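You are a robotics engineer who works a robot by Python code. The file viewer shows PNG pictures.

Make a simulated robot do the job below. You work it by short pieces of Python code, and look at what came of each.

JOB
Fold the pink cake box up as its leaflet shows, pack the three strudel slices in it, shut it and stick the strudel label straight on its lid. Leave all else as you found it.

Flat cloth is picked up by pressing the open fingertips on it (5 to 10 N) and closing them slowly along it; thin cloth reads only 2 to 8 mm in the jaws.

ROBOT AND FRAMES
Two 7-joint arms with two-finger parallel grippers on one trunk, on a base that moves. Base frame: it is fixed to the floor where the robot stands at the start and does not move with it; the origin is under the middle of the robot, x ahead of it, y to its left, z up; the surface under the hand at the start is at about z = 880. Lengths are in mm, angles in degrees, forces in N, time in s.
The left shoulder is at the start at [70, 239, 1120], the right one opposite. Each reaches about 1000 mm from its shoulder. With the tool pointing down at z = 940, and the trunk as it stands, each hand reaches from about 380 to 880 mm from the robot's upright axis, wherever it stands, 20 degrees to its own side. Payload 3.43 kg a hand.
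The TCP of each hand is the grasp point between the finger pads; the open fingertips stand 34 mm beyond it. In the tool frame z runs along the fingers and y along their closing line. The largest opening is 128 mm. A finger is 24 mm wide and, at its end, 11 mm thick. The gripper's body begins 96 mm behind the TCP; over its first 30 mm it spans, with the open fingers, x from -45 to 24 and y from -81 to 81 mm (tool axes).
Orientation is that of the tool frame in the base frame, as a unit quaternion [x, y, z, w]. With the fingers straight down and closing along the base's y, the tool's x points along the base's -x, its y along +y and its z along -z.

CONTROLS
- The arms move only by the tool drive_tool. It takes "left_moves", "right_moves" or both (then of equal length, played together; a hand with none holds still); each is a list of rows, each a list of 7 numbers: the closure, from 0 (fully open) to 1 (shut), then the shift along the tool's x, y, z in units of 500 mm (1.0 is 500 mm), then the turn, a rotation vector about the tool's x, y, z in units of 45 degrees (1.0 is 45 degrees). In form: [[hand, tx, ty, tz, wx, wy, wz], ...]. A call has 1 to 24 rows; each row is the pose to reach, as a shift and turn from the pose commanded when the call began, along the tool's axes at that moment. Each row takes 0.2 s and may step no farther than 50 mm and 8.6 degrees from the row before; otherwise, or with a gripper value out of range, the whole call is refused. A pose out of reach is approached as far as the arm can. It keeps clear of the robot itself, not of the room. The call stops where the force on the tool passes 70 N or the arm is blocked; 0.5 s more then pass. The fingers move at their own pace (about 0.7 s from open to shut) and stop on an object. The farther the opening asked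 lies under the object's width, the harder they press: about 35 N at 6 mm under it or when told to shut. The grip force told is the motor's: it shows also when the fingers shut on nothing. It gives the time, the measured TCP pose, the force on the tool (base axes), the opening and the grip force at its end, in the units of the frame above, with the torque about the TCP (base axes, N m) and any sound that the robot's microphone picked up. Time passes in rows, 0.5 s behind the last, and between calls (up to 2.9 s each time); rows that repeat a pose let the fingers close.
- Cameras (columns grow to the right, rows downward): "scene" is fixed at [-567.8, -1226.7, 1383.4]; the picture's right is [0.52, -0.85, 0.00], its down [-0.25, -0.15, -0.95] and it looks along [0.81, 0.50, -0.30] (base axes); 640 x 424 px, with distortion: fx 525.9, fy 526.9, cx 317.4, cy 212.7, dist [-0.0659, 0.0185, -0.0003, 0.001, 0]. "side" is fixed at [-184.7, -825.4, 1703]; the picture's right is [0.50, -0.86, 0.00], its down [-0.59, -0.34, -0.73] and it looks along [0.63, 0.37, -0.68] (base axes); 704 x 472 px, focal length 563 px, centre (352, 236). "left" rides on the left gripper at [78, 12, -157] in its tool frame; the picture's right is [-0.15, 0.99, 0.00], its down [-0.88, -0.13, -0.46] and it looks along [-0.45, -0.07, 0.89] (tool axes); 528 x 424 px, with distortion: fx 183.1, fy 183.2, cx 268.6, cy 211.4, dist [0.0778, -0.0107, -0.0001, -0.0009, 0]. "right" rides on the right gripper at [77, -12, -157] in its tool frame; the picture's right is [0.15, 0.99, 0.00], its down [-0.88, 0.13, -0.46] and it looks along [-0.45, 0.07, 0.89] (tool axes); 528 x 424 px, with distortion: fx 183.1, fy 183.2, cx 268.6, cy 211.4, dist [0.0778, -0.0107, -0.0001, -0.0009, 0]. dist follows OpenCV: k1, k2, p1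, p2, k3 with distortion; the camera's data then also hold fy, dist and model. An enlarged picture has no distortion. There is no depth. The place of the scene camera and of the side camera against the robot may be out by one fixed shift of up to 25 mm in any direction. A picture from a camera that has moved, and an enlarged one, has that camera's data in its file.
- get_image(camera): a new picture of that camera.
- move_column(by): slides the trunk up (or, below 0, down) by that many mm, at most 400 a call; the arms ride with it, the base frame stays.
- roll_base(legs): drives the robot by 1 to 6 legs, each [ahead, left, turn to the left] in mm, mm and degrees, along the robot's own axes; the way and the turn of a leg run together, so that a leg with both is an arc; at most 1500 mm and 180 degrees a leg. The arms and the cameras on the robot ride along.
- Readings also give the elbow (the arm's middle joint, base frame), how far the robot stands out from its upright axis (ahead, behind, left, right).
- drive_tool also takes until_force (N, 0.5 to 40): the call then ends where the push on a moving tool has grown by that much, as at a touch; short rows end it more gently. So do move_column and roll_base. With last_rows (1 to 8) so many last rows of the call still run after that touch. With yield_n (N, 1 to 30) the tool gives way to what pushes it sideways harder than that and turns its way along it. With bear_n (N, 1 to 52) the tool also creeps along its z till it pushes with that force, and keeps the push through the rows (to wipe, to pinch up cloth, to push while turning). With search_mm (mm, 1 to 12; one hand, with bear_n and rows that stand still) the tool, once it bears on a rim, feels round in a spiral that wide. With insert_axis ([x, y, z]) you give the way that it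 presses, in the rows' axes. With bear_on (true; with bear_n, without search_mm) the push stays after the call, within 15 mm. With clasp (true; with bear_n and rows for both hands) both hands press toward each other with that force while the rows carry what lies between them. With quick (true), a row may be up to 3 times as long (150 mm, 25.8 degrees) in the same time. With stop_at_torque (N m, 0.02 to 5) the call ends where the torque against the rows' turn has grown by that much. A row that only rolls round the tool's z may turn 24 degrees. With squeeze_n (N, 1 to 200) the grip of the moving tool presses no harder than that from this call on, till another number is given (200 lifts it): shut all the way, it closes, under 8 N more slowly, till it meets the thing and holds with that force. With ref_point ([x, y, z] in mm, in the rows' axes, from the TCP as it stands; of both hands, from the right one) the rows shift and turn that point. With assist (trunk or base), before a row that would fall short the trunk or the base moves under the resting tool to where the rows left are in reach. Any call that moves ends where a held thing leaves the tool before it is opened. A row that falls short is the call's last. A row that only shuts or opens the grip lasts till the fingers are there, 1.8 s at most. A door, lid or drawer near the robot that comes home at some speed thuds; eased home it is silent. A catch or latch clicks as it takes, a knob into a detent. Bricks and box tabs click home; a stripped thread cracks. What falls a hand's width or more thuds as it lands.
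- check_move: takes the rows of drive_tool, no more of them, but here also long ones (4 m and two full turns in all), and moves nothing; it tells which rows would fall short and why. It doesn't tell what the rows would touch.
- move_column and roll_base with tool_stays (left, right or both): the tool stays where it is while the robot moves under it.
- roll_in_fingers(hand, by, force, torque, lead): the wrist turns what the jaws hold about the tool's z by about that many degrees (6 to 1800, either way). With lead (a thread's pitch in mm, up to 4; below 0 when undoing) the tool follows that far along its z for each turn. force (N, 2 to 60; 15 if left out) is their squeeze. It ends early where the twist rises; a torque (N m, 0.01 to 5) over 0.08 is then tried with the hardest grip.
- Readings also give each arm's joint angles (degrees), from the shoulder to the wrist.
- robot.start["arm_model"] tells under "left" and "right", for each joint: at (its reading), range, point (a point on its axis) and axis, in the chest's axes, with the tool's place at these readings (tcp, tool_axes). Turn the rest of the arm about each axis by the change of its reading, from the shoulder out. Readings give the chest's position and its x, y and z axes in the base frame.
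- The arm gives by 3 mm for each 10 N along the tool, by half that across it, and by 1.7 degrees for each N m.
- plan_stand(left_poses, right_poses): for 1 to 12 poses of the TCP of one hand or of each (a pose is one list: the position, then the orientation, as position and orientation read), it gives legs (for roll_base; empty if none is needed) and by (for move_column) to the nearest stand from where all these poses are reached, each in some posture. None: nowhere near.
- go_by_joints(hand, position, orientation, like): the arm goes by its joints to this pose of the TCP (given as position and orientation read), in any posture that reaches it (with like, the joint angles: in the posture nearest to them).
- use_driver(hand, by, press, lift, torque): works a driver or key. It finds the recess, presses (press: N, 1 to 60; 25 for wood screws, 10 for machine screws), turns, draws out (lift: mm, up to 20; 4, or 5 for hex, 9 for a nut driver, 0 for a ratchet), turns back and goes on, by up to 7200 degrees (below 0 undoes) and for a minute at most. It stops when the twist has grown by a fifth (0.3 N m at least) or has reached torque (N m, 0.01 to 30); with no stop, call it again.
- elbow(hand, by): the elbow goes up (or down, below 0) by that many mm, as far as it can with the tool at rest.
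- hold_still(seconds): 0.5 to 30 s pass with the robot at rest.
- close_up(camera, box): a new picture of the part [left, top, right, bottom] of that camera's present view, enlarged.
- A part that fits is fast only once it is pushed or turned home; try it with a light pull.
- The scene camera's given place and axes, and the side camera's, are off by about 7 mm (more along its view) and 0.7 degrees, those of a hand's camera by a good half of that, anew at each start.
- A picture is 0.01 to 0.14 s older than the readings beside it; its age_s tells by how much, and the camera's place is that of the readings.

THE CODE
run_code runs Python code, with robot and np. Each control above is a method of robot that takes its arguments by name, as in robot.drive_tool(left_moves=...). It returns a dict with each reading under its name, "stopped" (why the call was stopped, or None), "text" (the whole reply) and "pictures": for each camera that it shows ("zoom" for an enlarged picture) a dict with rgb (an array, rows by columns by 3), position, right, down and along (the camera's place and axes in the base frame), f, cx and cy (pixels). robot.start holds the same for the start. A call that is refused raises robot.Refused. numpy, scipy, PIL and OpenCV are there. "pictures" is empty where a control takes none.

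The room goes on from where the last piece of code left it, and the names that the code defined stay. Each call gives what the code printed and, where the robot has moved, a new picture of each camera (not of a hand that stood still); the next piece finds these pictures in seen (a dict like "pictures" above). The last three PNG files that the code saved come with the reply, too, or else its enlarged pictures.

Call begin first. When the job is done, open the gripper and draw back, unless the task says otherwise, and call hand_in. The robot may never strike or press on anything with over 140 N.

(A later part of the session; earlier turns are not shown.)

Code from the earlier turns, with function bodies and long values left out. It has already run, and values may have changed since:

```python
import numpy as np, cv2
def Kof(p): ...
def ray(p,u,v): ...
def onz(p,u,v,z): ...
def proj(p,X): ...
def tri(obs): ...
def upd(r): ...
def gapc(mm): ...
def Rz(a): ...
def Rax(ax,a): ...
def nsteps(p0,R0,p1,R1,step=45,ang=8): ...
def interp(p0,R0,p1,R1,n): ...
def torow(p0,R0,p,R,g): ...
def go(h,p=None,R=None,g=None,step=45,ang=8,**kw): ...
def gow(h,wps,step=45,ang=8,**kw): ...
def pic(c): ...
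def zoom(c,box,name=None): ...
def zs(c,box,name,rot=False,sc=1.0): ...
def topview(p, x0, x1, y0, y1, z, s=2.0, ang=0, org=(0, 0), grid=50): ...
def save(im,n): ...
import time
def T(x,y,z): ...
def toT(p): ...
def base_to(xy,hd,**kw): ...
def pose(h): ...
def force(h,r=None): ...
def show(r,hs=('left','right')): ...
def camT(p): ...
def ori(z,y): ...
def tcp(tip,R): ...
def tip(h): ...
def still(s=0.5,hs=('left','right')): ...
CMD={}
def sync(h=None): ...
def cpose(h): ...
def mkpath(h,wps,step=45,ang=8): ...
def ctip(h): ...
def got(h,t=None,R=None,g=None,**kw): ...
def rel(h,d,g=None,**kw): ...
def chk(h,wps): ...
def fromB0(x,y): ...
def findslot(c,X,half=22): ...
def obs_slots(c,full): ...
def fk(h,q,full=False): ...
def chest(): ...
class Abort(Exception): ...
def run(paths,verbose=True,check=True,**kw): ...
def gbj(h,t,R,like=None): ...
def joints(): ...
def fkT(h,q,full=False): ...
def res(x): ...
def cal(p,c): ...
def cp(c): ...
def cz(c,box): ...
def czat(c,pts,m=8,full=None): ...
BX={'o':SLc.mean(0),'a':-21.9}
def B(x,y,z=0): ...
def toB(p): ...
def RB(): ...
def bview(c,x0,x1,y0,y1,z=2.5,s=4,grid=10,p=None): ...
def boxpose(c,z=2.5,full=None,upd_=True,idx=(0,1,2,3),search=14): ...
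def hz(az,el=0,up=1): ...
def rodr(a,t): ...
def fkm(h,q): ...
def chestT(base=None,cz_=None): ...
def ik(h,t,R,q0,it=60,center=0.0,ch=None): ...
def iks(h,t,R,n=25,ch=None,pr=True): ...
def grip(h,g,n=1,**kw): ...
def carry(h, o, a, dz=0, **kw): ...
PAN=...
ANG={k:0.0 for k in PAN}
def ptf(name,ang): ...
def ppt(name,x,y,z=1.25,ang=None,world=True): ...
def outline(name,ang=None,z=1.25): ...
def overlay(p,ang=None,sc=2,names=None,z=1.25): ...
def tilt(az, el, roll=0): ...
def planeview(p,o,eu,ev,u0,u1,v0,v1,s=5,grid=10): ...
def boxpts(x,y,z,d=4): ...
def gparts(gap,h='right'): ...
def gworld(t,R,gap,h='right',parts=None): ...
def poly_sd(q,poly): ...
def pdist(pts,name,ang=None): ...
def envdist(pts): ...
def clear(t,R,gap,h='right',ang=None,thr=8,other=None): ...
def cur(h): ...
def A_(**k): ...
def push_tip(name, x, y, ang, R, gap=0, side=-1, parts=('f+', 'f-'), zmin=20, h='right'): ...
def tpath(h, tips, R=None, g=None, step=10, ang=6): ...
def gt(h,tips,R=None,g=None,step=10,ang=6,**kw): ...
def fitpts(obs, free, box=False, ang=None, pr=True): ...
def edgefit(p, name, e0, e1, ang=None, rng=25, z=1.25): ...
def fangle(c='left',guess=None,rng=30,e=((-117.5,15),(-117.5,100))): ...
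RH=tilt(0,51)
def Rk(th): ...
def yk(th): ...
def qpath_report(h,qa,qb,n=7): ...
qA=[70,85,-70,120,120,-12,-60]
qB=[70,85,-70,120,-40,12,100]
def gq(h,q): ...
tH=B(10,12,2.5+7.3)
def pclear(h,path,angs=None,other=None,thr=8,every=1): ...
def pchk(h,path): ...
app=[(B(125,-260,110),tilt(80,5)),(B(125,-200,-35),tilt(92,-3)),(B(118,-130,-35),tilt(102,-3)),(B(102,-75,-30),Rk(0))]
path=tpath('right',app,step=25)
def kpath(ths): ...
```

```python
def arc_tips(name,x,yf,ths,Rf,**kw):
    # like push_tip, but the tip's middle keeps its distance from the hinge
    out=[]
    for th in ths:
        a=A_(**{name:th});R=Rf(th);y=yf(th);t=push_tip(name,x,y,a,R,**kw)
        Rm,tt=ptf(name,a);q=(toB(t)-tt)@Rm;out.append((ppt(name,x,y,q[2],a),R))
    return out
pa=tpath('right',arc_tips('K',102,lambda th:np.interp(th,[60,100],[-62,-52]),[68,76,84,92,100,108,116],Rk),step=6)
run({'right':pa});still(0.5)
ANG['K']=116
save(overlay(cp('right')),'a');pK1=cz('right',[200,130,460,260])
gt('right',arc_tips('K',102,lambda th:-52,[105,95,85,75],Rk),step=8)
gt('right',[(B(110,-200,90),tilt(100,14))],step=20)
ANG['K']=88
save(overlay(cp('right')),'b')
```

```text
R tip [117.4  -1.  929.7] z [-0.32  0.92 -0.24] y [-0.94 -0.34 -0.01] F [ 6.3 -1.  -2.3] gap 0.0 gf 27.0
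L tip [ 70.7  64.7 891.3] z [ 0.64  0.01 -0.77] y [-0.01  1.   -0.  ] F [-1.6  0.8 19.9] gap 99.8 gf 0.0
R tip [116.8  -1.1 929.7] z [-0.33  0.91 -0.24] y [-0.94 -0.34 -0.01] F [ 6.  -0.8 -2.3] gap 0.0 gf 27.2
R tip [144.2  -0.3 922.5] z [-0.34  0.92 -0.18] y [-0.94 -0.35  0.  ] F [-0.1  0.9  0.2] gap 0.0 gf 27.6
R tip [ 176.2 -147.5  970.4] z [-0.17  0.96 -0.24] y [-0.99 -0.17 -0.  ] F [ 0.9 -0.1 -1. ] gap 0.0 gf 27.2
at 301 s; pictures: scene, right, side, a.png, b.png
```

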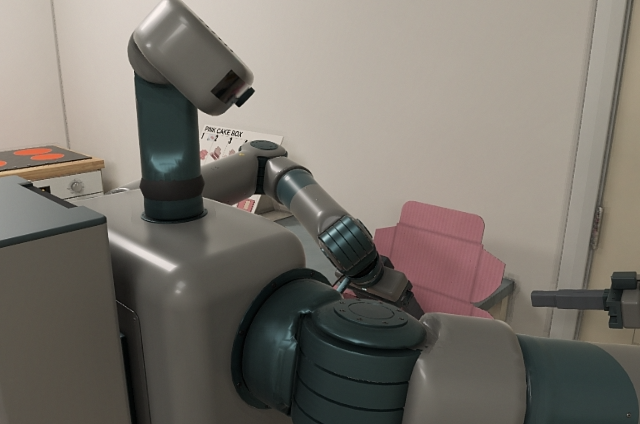

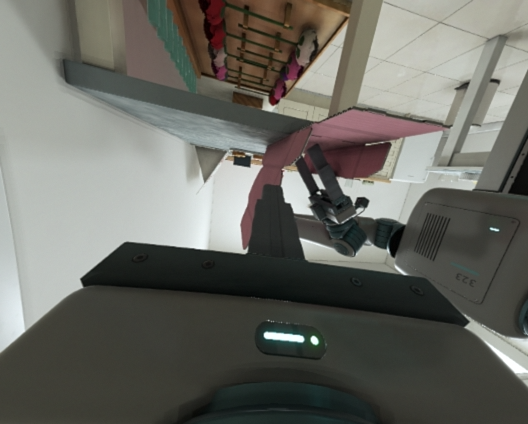

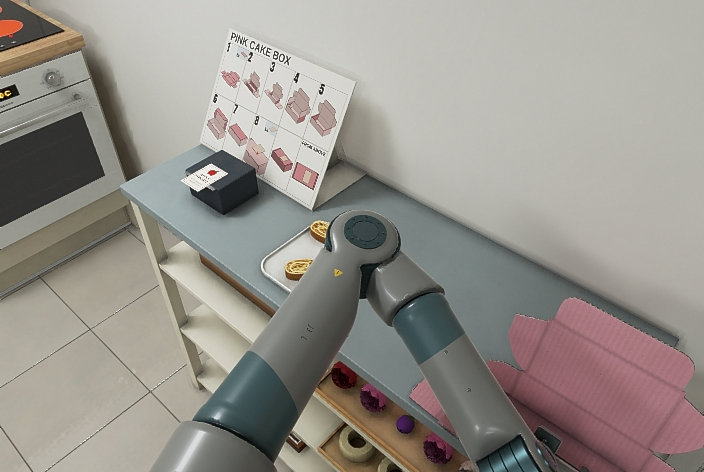

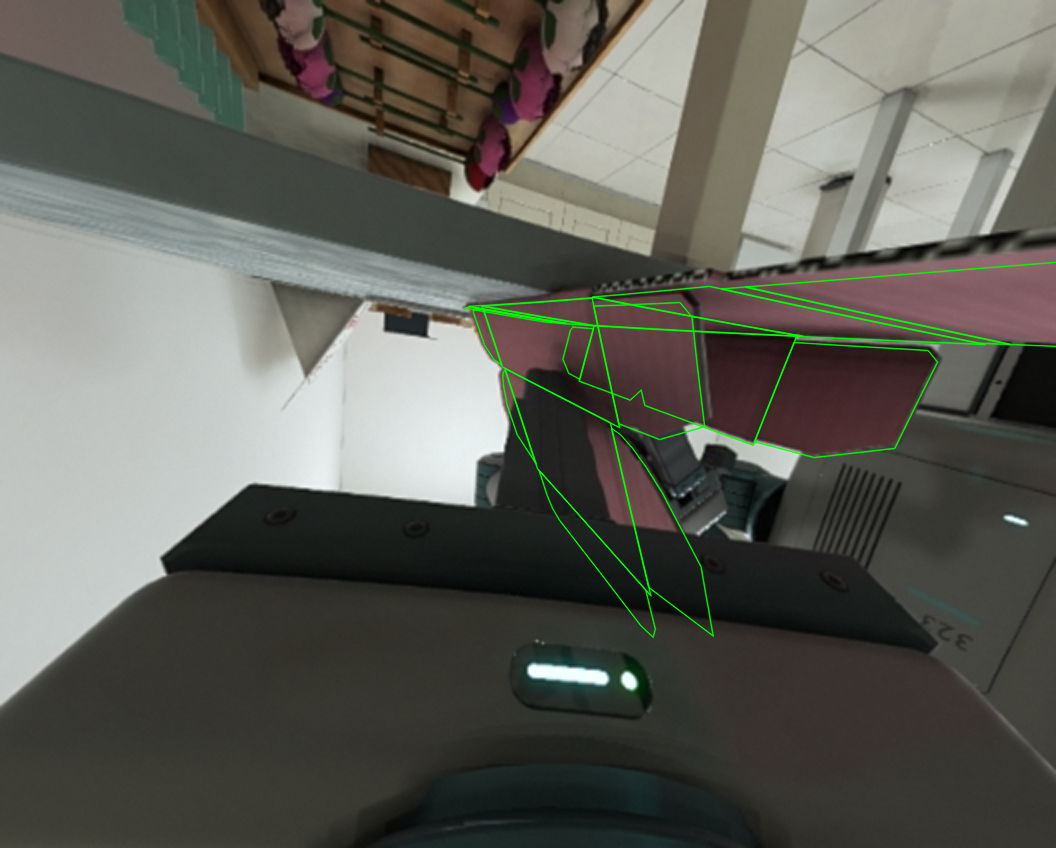

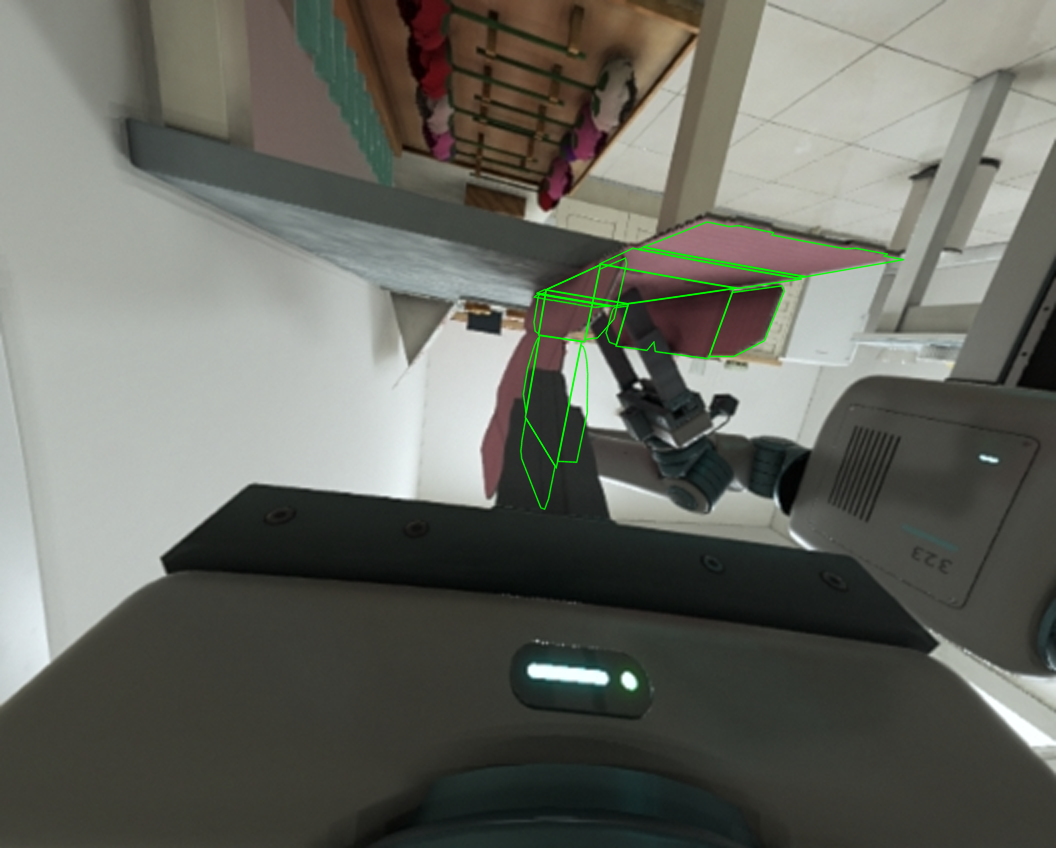

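```python
def free_edges(n):
    par,hp,ax,pl=PAN[n];pl=np.array(pl,float);out=[]
    hinges=[(PAN[k][1],PAN[k][2]) for k in PAN if PAN[k][0]==n]+([(hp,ax)] if par else [])
    for i in range(len(pl)):
        a,b=pl[i],pl[(i+1)%len(pl)]
        if any(abs((a-p)[0]*x[1]-(a-p)[1]*x[0])<.1 and abs((b-p)[0]*x[1]-(b-p)[1]*x[0])<.1 for p,x in hinges): continue
        L=np.linalg.norm(b-a)
        if L<12 or (n=='F' and max(abs(a[1]),abs(b[1]))<11): continue
        k=max(2,int(L/4));out+=[(a+(b-a)*(j+.5)/k,(b-a)/L) for j in range(k)]
    return out
FE={n:free_edges(n) for n in PAN}
SLOTS=[]
for sx in(-1,1):
    for sy in(-1,1):
        for x in np.linspace(20,42,8):
            SLOTS+=[(np.array([sx*x,sy*99.6]),np.array([1.,0])),(np.array([sx*x,sy*104.1]),np.array([1.,0]))]
FE['floor']=SLOTS
FE={n:(np.array([e[0] for e in v]),np.array([e[1] for e in v])) for n,v in FE.items() if v}
def prep(p,sig=1.2):
    im=p['rgb'].astype(np.float32);lum=np.log(im.mean(2)+12);pk=(im[...,0]-im[...,1])/(im.mean(2)+20)
    m=cv2.dilate(((pk>0.2)&(im[...,2]>im[...,1]*0.93)).astype(np.uint8),np.ones((9,9),np.uint8)).astype(np.float32)
    g=[]
    for ch,w in((lum,1.0),(pk,1.5)):
        b=cv2.GaussianBlur(ch,(0,0),sig);g+=[cv2.Sobel(b,cv2.CV_32F,1,0)*w*m*sig/8,cv2.Sobel(b,cv2.CV_32F,0,1)*w*m*sig/8]
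    return np.stack(g,-1)
def fproj(p,W):
    D=W-p['position'];zz=np.maximum(D@p['along'],1);a=(D@p['right'])/zz;b=(D@p['down'])/zz
    if 'dist' in p:
        k1,k2,p1,p2,k3=p['dist'];r2=np.minimum(a*a+b*b,4);k=1+k1*r2+k2*r2*r2;a,b=a*k+2*p1*a*b+p2*(r2+2*a*a),b*k+p1*(r2+2*b*b)+2*p2*a*b
    return np.stack([p['f']*a+p['cx'],p.get('fy',p['f'])*b+p['cy']],1)
def bw(V):
    c,s=np.cos(np.radians(BX['a'])),np.sin(np.radians(BX['a']));return V@np.array([[c,s,0],[-s,c,0],[0,0,1]])+np.r_[BX['o'],880.4]
def visible(p,n,ang):
    R,t=ptf(n,ang);X=np.c_[FE[n][0],np.full(len(FE[n][0]),1.25)]@R.T+t;o=toB(p['position']);ok=np.ones(len(X),bool)
    for k in PAN:
        if k==n: continue
        Rk_,tk=ptf(k,ang);oo=(o-tk)@Rk_;q=(X-tk)@Rk_;den=q[:,2]-oo[2];s=(1.25-oo[2])/np.where(abs(den)<1e-6,1e-6,den)
        hit=(s>0)&((1-s)*np.linalg.norm(q-oo,axis=1)>4)
        if hit.any(): ok[np.where(hit)[0][poly_sd((oo+(q[hit]-oo)*s[hit,None])[:,:2],PAN[k][3])<0]]=False
    return ok
def score(PP,ang,vis,names):
    tot=0
    for j,(p,g) in enumerate(PP):
        Ws=[];Ds=[]
        for n in names:
            k=vis[j][n]
            if not k.any(): continue
            R,t=ptf(n,ang);P2,D2=FE[n][0][k],FE[n][1][k]
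            for z in((2.5,2.5) if n=='floor' else(0,2.5)):
                Ws.append(np.c_[P2,np.full(len(P2),z)]@R.T+t);Ds.append(np.c_[D2,np.zeros(len(P2))]@R.T)
        if not Ws: continue
        W=np.concatenate(Ws);D=np.concatenate(Ds);uv=fproj(p,bw(W));d=fproj(p,bw(W+D))-uv;d/=np.linalg.norm(d,axis=1)[:,None]+1e-9
        v=cv2.remap(g,uv[None,:,0].astype(np.float32),uv[None,:,1].astype(np.float32),cv2.INTER_LINEAR)[0]
        e=np.abs(-v[:,0]*d[:,1]+v[:,1]*d[:,0])+np.abs(-v[:,2]*d[:,1]+v[:,3]*d[:,0]);tot+=np.tanh(e/0.15).sum()
    return tot
def desc(n): return [n]+[x for k in PAN if PAN[k][0]==n for x in desc(k)]
def autofit(ps,free,box=True,rng=12,brng=4,pr=True):
    from scipy.optimize import minimize
    ps=ps if isinstance(ps,list) else [ps]
    for sig,rg,br in((2.5,rng,brng),(1.6,rng/3,brng/2),(1.1,1.5,0.8)):
        PP=[(p,prep(p,sig)) for p in ps];vis=[{n:visible(p,n,ANG) for n in FE} for p in ps];alln=list(FE)
        def scan(setter,v0,r,names,n=25):
            vs=v0+np.linspace(-r,r,n);sc=[]
            for v in vs: setter(v);sc.append(score(PP,ANG,vis,names))
            sc=np.array(sc)-1e-3*np.abs(vs-v0);setter(vs[int(np.argmax(sc))])
        for rep in range(2):
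            if box:
                fixed=[n for n in FE if not any(n in desc(f) for f in free)] if (sig>2 and rep==0) else alln
                scan(lambda v:BX['o'].__setitem__(0,v),BX['o'][0],br,fixed,13);scan(lambda v:BX['o'].__setitem__(1,v),BX['o'][1],br,fixed,13)
                scan(lambda v:BX.__setitem__('a',v),BX['a'],br/2,fixed,13)
            for f in free:
                names=[n for n in desc(f) if n in FE and (rep==1 or not any(n in desc(g_) for g_ in free if g_!=f and g_ in desc(f)))]
                if not names: names=[n for n in desc(f) if n in FE]
                scan(lambda v:ANG.__setitem__(f,v),ANG[f],rg if rep==0 else rg/2,names,int(max(13,rg*2+1))|1)
    if pr: print('box',np.round(BX['o'],1),round(BX['a'],1),{f:round(float(ANG[f]),1) for f in free})
def boxzoom(c,m=14,names=None):
    return czat(c,np.concatenate([outline(n) for n in (names or PAN)]),m=m)
got('right',B(10,-230,150),tilt(90,22),0.0);still(0.5,[])
ANG['K']=76
p=boxzoom('right',25);t0=time.time();autofit(p,['F','K']);print(time.time()-t0)
save(overlay(p),'a')
```

```text
R tip [  75.3 -178.9 1030.7] z [ 0.01  0.93 -0.38] y [-1.    0.01 -0.  ] F [-0.1 -0.8 -0.4] gap 127.6 gf 0.1
box [63.2 52.3] 1.0 {'F': 96.2, 'K': 74.5}
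0.8140783309936523
at 303 s; pictures: scene, right, side, a.png
```

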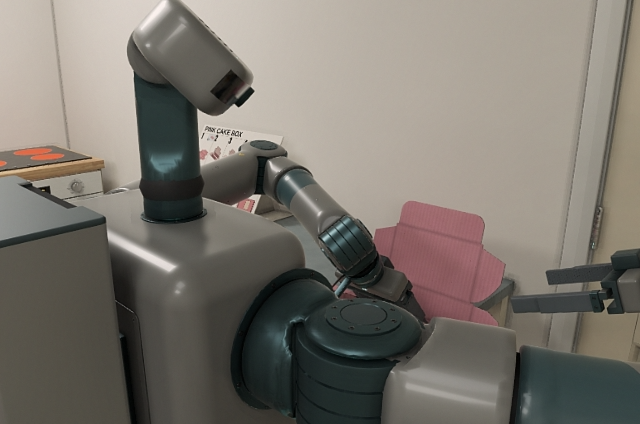

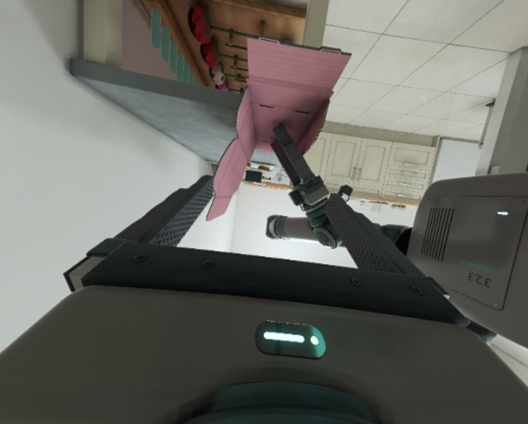

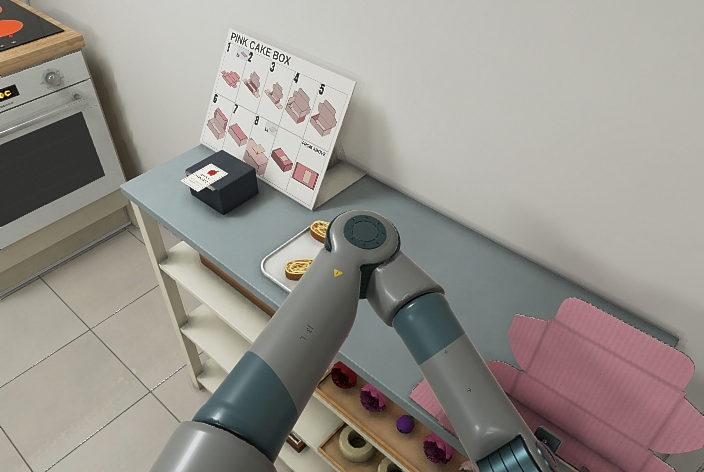

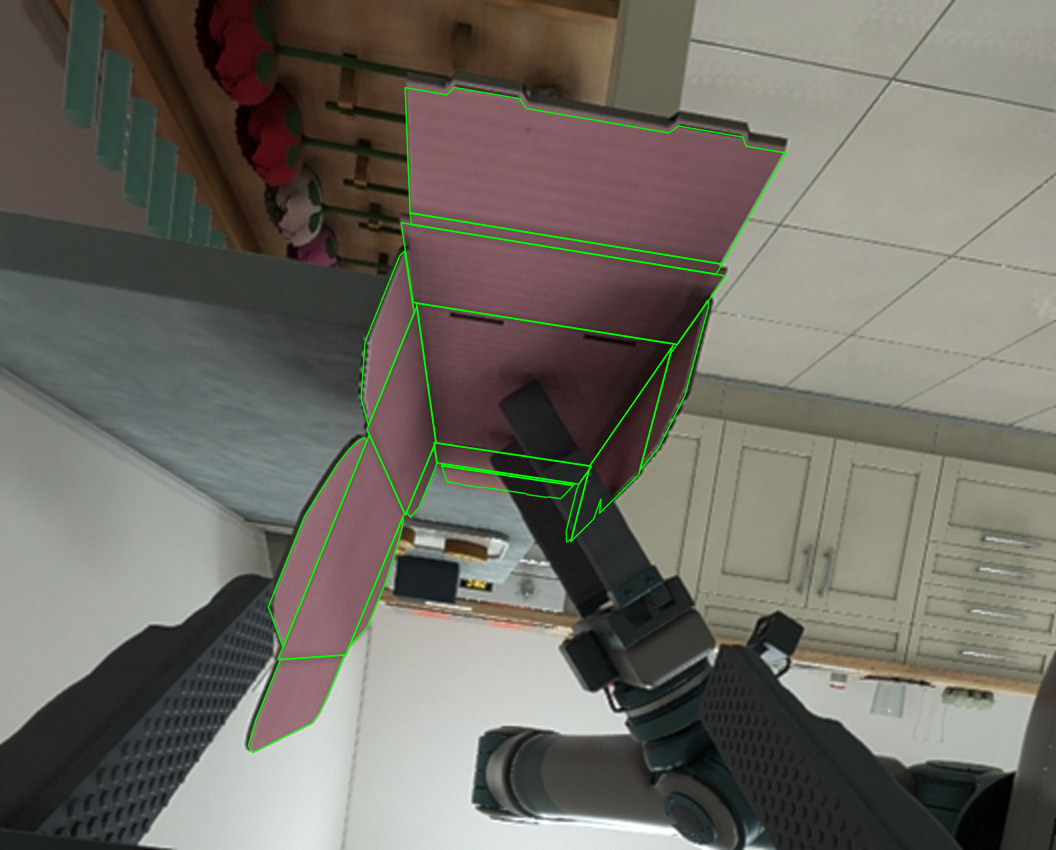

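```python
sv=dict(ANG);so=(BX['o'].copy(),BX['a'])
ANG['K']=112;autofit(pK1,['K','eKR','ER'],box=True,brng=3);save(overlay(pK1),'a')
print(toB(np.array([116.8,-1.1,929.7])),[np.round(toB(push_tip('K',102,-52,A_(K=k),Rk(116))),1) for k in(105,110,115)])
ANG.update(sv);BX['o'],BX['a']=so
for k in(118,121,124,127,130): print(k,clear(tip('left'),pose('left')[1],100,'left',A_(K=k),thr=20))
```

```text
box [64.2 53. ] 0.8 {'K': 115.1, 'eKR': 4.8, 'ER': 0.0}
[ 51.81 -54.84  49.3 ] [array([ 56.8, -42.7,  52.9]), array([ 53.3, -42.7,  51.9]), array([ 49.6, -42.8,  50.9])]
118 f+/floor:1.0 f+/F:2.6 f+/table:3.5 f-/floor:1.1 f-/F:2.1 f-/table:3.6
121 f+/floor:1.0 f+/F:2.6 f+/table:3.5 f-/floor:1.1 f-/F:2.1 f-/table:3.6 body/lid:12.9 body/tuck:13.4 body/dL:13.7
124 f+/floor:1.0 f+/F:2.6 f+/table:3.5 f-/floor:1.1 f-/F:2.1 f-/table:3.6 body/lid:4.0 body/tuck:4.5 body/dL:6.5 wrist/tuck:15.6
127 f+/floor:1.0 f+/F:2.6 f+/table:3.5 f-/floor:1.1 f-/F:2.1 f-/table:3.6 body/lid:0.0 body/tuck:0.0 body/dL:4.9 wrist/tuck:12.8
130 f+/floor:1.0 f+/F:2.6 f+/K:19.8 f+/lid:19.2 f+/tuck:19.5 f+/table:3.5 f-/floor:1.1 f-/F:2.1 f-/lid:19.7 f-/tuck:19.9 f-/table:3.6 body/lid:0.8 body/tuck:0.0 body/dL:4.9 wrist/tuck:12.5
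at 303 s; pictures: a.png
```

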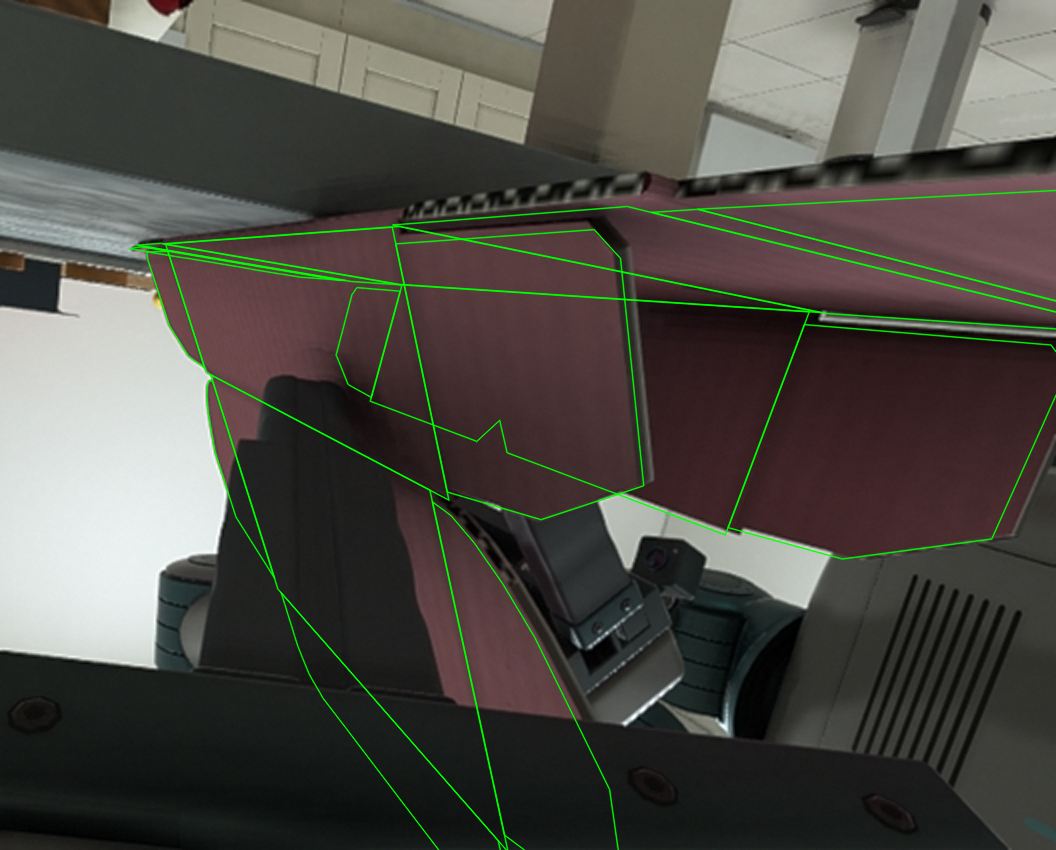

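```python
def foldK(th,hold):
    k0=ANG['K']
    gt('right',[(B(110,-200,90),tilt(100,14),1.0)],step=40,verbose=False)
    gt('right',arc_tips('K',102,lambda t:-52,[k0-8],Rk),step=25,verbose=False)
    gt('right',arc_tips('K',102,lambda t:-52,list(np.linspace(k0,th,6)),Rk),step=5)
    still(0.5,['right']);still(hold,['right'])
    ANG['K']=th;sv=dict(ANG);so=(BX['o'].copy(),BX['a']);p=cz('right',[200,130,460,260]);autofit(p,['K','eKR'],brng=2,rng=6);ANG.update(sv);BX['o'],BX['a']=so
    gt('right',arc_tips('K',102,lambda t:-52,[105,95,85,72],Rk),step=8,verbose=False)
    gt('right',[(B(110,-200,90),tilt(100,14))],step=25,verbose=False)
    got('right',B(10,-230,150),tilt(90,22),0.0,verbose=False);still(0.5,[])
    ANG['K']=th-31;p=boxzoom('right',25);autofit(p,['F','K']);save(overlay(p),'a')
foldK(119,10)
```

```text
R tip [115.5   0.6 926.4] z [-0.33  0.91 -0.24] y [-0.94 -0.34 -0.  ] F [ 5.6  1.3 -1.7] gap 0.1 gf 27.5
R tip [115.2   0.5 926.3] z [-0.33  0.91 -0.24] y [-0.94 -0.34 -0.  ] F [ 5.9  0.8 -2.2] gap 0.1 gf 27.4
R tip [114.1   0.1 927.7] z [-0.33  0.91 -0.24] y [-0.94 -0.34 -0.  ] F [ 4.  -0.1 -2.1] gap 0.1 gf 27.5
box [63.1 52.7] 0.4 {'K': 117.0, 'eKR': 4.1}
box [65.1 51.3] 0.6 {'F': 95.0, 'K': 92.0}
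at 325 s; pictures: scene, side, a.png
```

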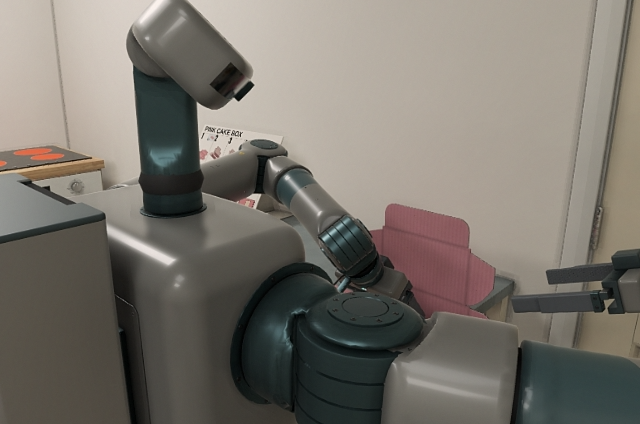

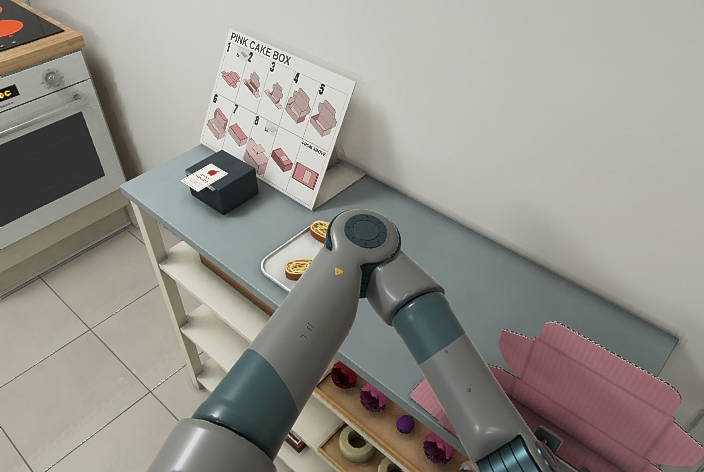

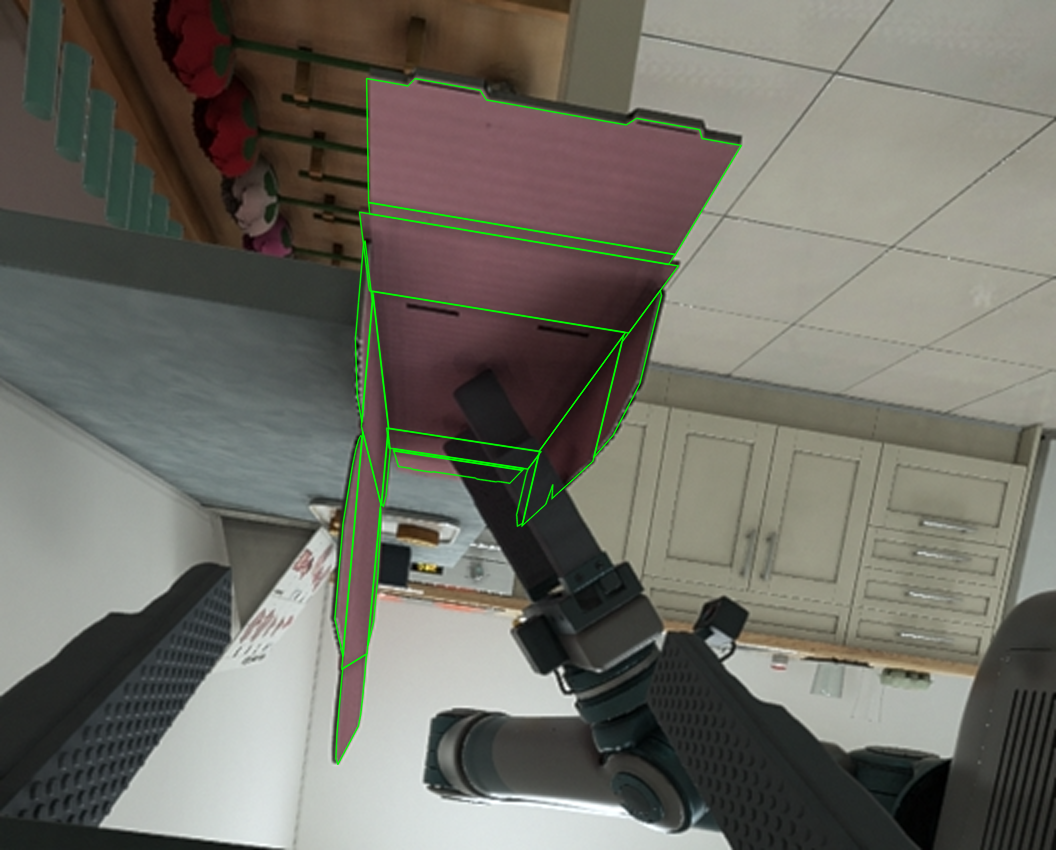

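```python
def look_r(free=('F','K'),name='a',**kw):
    got('right',B(10,-230,150),tilt(90,22),0.0,verbose=False);still(0.5,[])
    p=boxzoom('right',25);autofit(p,list(free),**kw);save(overlay(p),name);return p
Rb=tilt(102,14)
def backF(th,hold,go_=True):
    f0=ANG['F'];tips=arc_tips('F',-100,lambda t:-78,[f0+14]+list(np.linspace(f0,th,5)),lambda t:Rb,side=1)
    pre=tips[0][0]-Rb.apply([0,0,150])
    pa=tpath('right',[(pre+[0,0,30],Rb,1.0),(pre,Rb,1.0),tips[0]],step=25)
    if not go_:
        pclear('right',pa,other=cur('left'));print(clear(*tips[-1],0,'right',A_(F=th),other=cur('left')));pchk('right',pa);return
    run({'right':pa},verbose=False);gt('right',tips[1:],step=4);still(hold,['right'])
    gt('right',tips[::-1],step=8,verbose=False);gt('right',[pre,pre+[0,0,40]],step=30,verbose=False)
backF(66,6,False)
```

```text
10 [-31. -78.  35.] hands:21
f+/F:0.0 f+/eFR:4.9 hands:21
every row is in reach
at 325 s; pictures: scene, side
```

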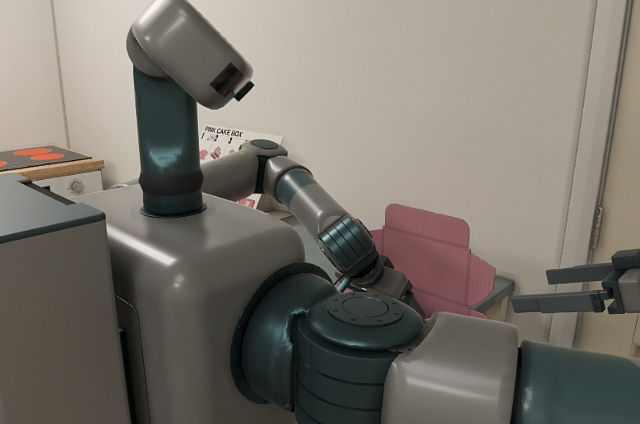

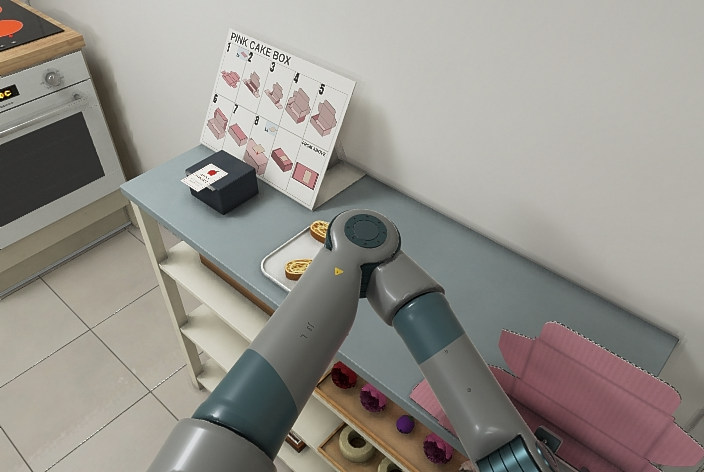

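```python
look_r();
backF(70,4)
ANG['F']=91;p=look_r()
```

```text
box [64.6 51.9] 0.6 {'F': 94.8, 'K': 91.9}
R tip [  5.3 -26.8 924.4] z [-0.2   0.95 -0.24] y [-0.98 -0.2  -0.  ] F [ 2.1 -0.6 -1.1] gap 0.0 gf 27.4
R tip [  4.9 -26.7 924.3] z [-0.19  0.95 -0.24] y [-0.98 -0.2  -0.  ] F [ 2.4  0.5 -1.5] gap 0.0 gf 27.0
box [63.8 50.9] 0.9 {'F': 80.0, 'K': 91.9}
at 341 s; pictures: scene, side, a.png
```

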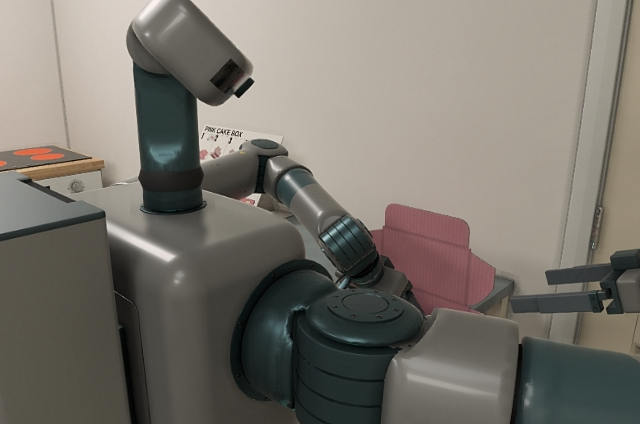

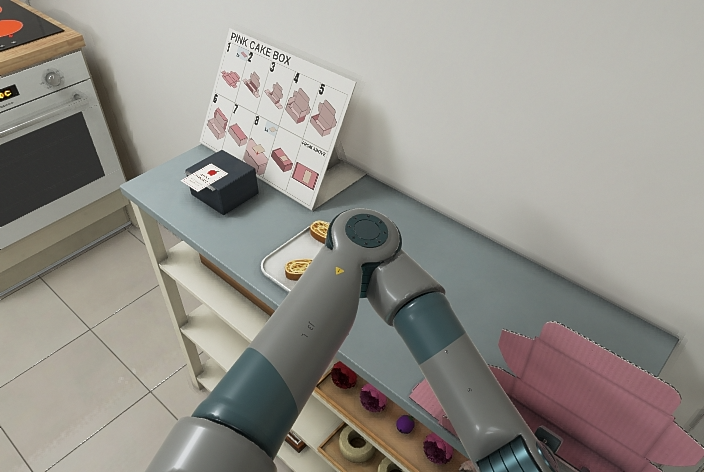

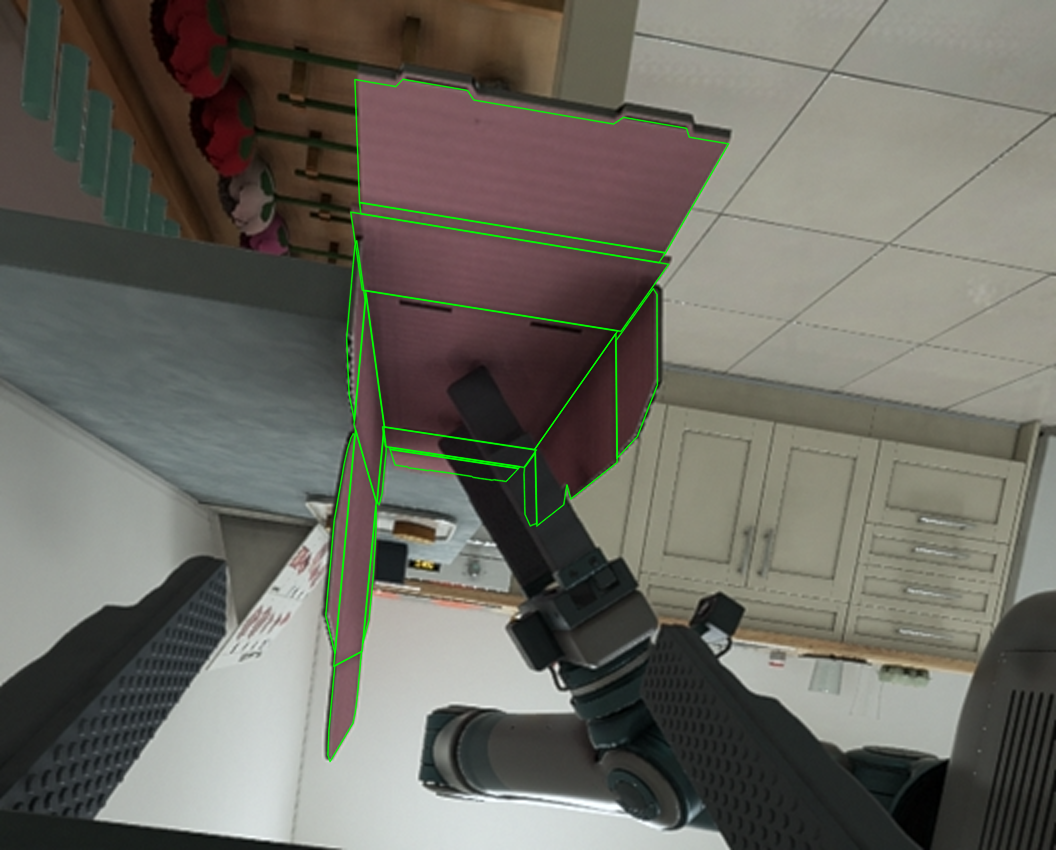

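```python
Rf_=tilt(80,14)
def fwdF(th,hold):
    f0=ANG['F'];tips=arc_tips('F',-100,lambda t:-78,[f0-14]+list(np.linspace(f0,th,4)),lambda t:Rf_)
    pre=tips[0][0]-Rf_.apply([0,0,130])
    pa=tpath('right',[(pre+[0,0,30],Rf_,1.0),(pre,Rf_,1.0),tips[0]],step=25)
    pclear('right',pa,other=cur('left'),thr=4)
    run({'right':pa},verbose=False);gt('right',tips[1:],step=4);still(hold,['right'])
    sv=dict(ANG);so=(BX['o'].copy(),BX['a']);ANG['F']=th;p=boxzoom('right',25,['F','eFR','ER','floor']);autofit(p,['F'],brng=2,rng=6);save(overlay(p),'b');ANG.update(sv);BX['o'],BX['a']=so
    gt('right',tips[::-1],step=8,verbose=False);gt('right',[pre,pre+[0,0,40]],step=30,verbose=False)
fwdF(93,1.5)
ANG['F']=87;p=look_r()
```

```text
13 [-90. -78.  33.] hands:39
R tip [ -2.5 -29.1 923.2] z [ 0.17  0.96 -0.24] y [-0.98  0.18  0.  ] F [-1.1 -1.2 -0.6] gap 0.1 gf 27.6
R tip [ -2.5 -28.9 923.3] z [ 0.17  0.96 -0.24] y [-0.98  0.17  0.  ] F [-0.4 -0.4  0. ] gap 0.1 gf 27.4
box [65.  53.2] 0.9 {'F': 93.3}
box [62.6 51.4] 0.9 {'F': 91.1, 'K': 91.9}
at 353 s; pictures: scene, side, b.png, a.png
```

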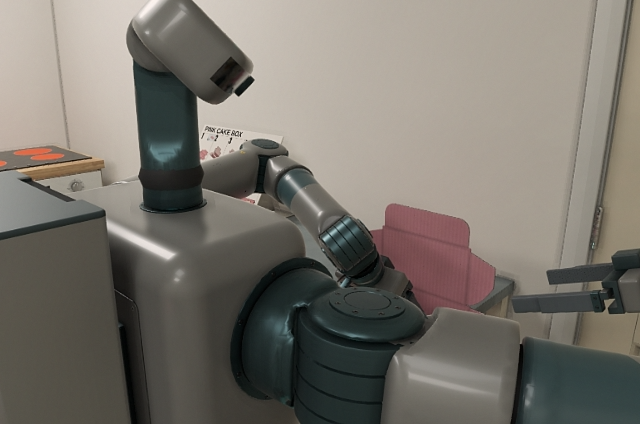

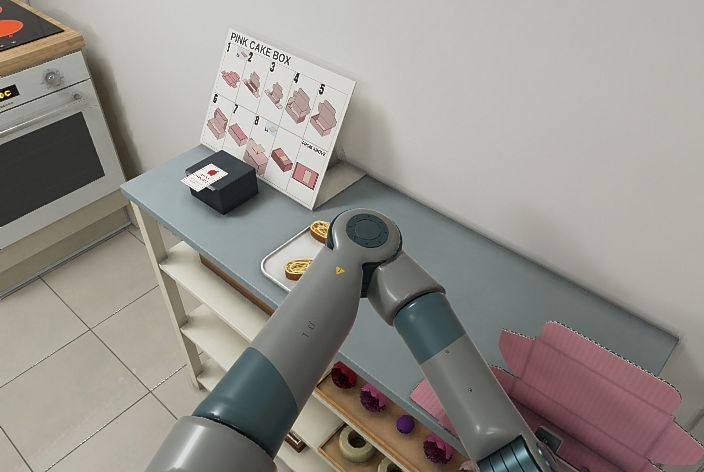

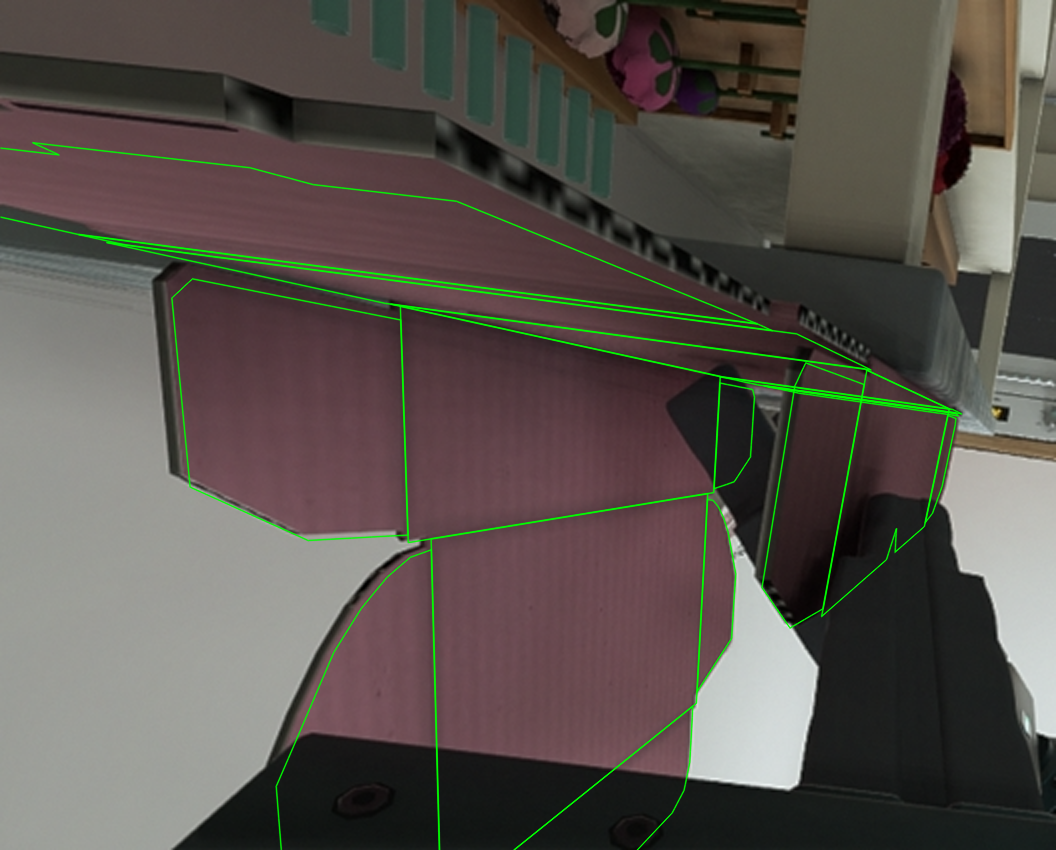

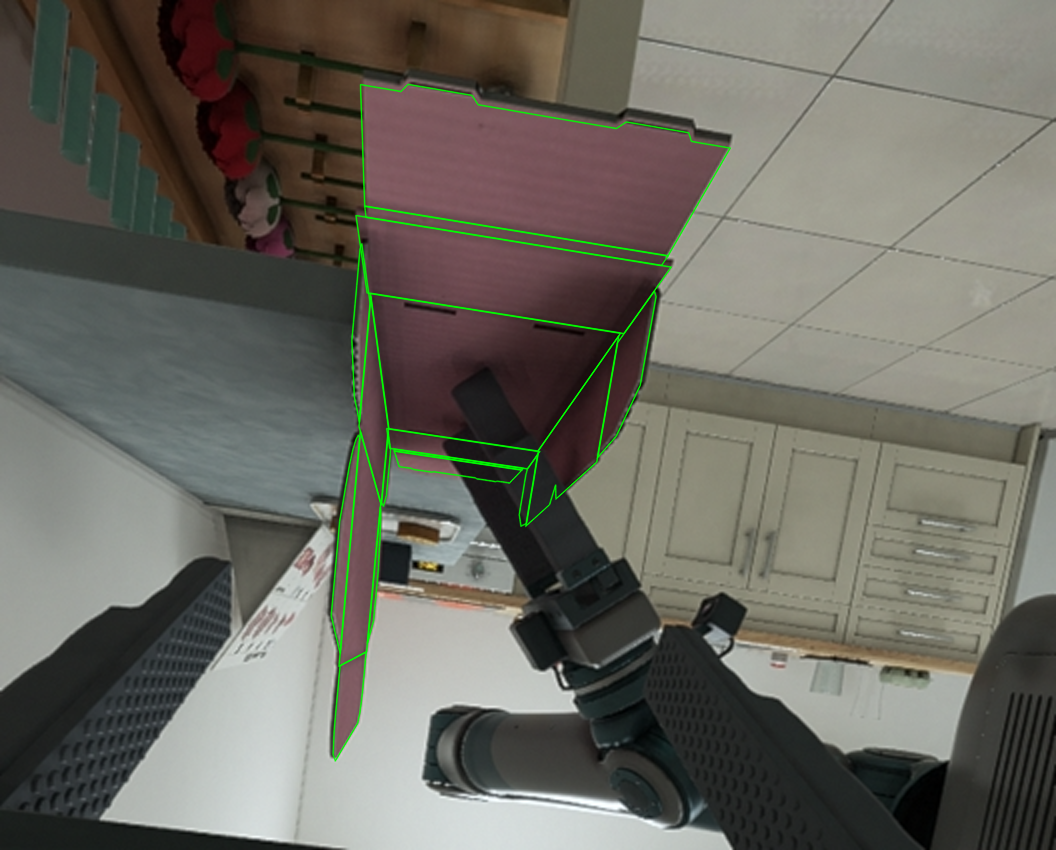

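```python
def ear_y(s,th,gap,R,z=22,x=0.0):
    # tip |y| at which the fingertips just touch ears at angle th (s=+1 left, -1 right)
    n='L' if s>0 else 'R';a=A_(F=90,K=90,**{'eF'+n:th});Rm,tt=ptf('eF'+n,a)
    v=np.concatenate([gparts(gap)[k] for k in('f+','f-')]);v=v[v[:,2]>22];w=(RB().inv()*R).apply(v-[0,0,34])
    w=w[w[:,0]<0];q0=(w+[x,s*105.5,z]-tt)@Rm;dq=np.array([0,s,0.])@Rm
    return 105.5+(q0[:,2]/-dq[2]).max() if dq[2]<0 else None
RE=RB()*tilt(90,25)
for th,gap in((20,96),(35,76),(50,58),(65,44),(80,40),(95,40),(110,40),(124,40)):
    y=ear_y(-1,th,gap,RE);print(th,gap,round(y,1),clear(B(0,-y,22),RE,gap,'right',A_(F=90,K=90,eFR=th,eKR=th),other=cur('left'),thr=6))
pa=tpath('right',[(B(0,-215,60),RE,0.0),(B(0,-185,26),RE),(B(0,-141,22),RE)],step=12)
pclear('right',pa,other=cur('left'),thr=6);pchk('right',pa)
```

```text
20 96 143.7 f+/eFR:0.0 f-/eKR:0.0
35 76 142.2 f+/eFR:0.0 f-/eKR:0.0
50 58 137.0 f+/eFR:0.0 f-/eKR:0.0
65 44 128.9 f+/eFR:0.0 f-/eKR:0.0
80 40 118.5 f+/eFR:0.0 f-/eKR:0.0
95 40 108.6 f+/eFR:0.0 f-/eKR:0.0
110 40 99.8 f+/eFR:0.0 f-/eKR:0.0
124 40 90.4 f+/eFR:0.0 f-/eKR:0.0 hands:33
13 [   0. -163.   24.] f+/eFR:4.6 f-/eKR:4.9
14 [   0. -152.   23.] f+/eFR:4.2 f-/eKR:4.3
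15 [   0. -141.   22.] f+/eFR:4.2 f-/eKR:4.3
every row is in reach
at 353 s; pictures: scene, side
```

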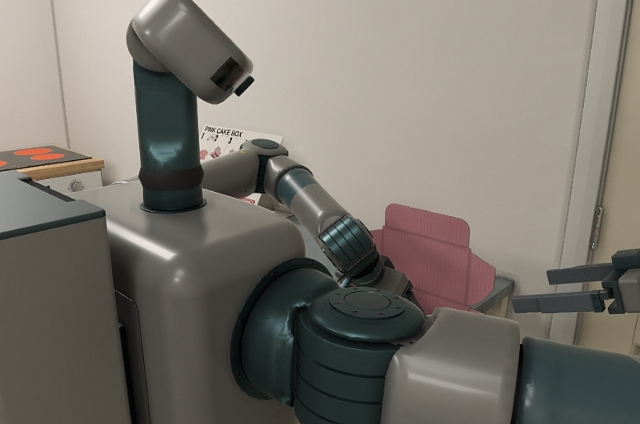

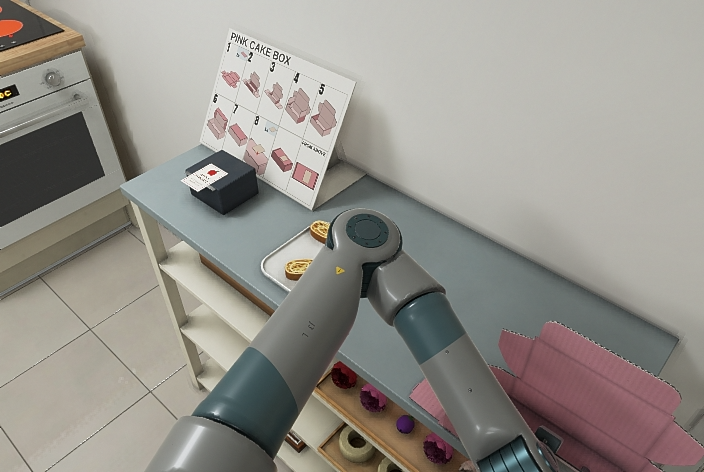

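```python
gt('right',[(B(0,-215,60),RE,0.0),(B(0,-185,26),RE)],step=20);still(0.5,[])
p=boxzoom('right',15,['F','K','eFR','eKR','ER','floor']);autofit(p,['F','K','eFR','eKR','ER'],rng=5,brng=3)
RE=RB()*tilt(90,25)
gt('right',[(B(0,-170,24),RE),(B(0,-141,22),RE)],step=8)
save(overlay(cz('right',[120,40,420,260])),'a')
```

```text
R tip [  65.8 -133.8  906.2] z [-0.02  0.91 -0.42] y [-1.   -0.02  0.  ] F [-0.7 -0.2 -0.8] gap 127.7 gf 0.0
box [64.2 49.4] 0.9 {'F': 88.3, 'K': 92.0, 'eFR': 3.9, 'eKR': 3.9, 'ER': -0.0}
R tip [ 67.4 -91.2 903. ] z [-0.02  0.91 -0.42] y [-1.   -0.02  0.  ] F [ 0.3 -0.  -0.1] gap 127.7 gf 0.1
at 358 s; pictures: scene, right, side, a.png
```

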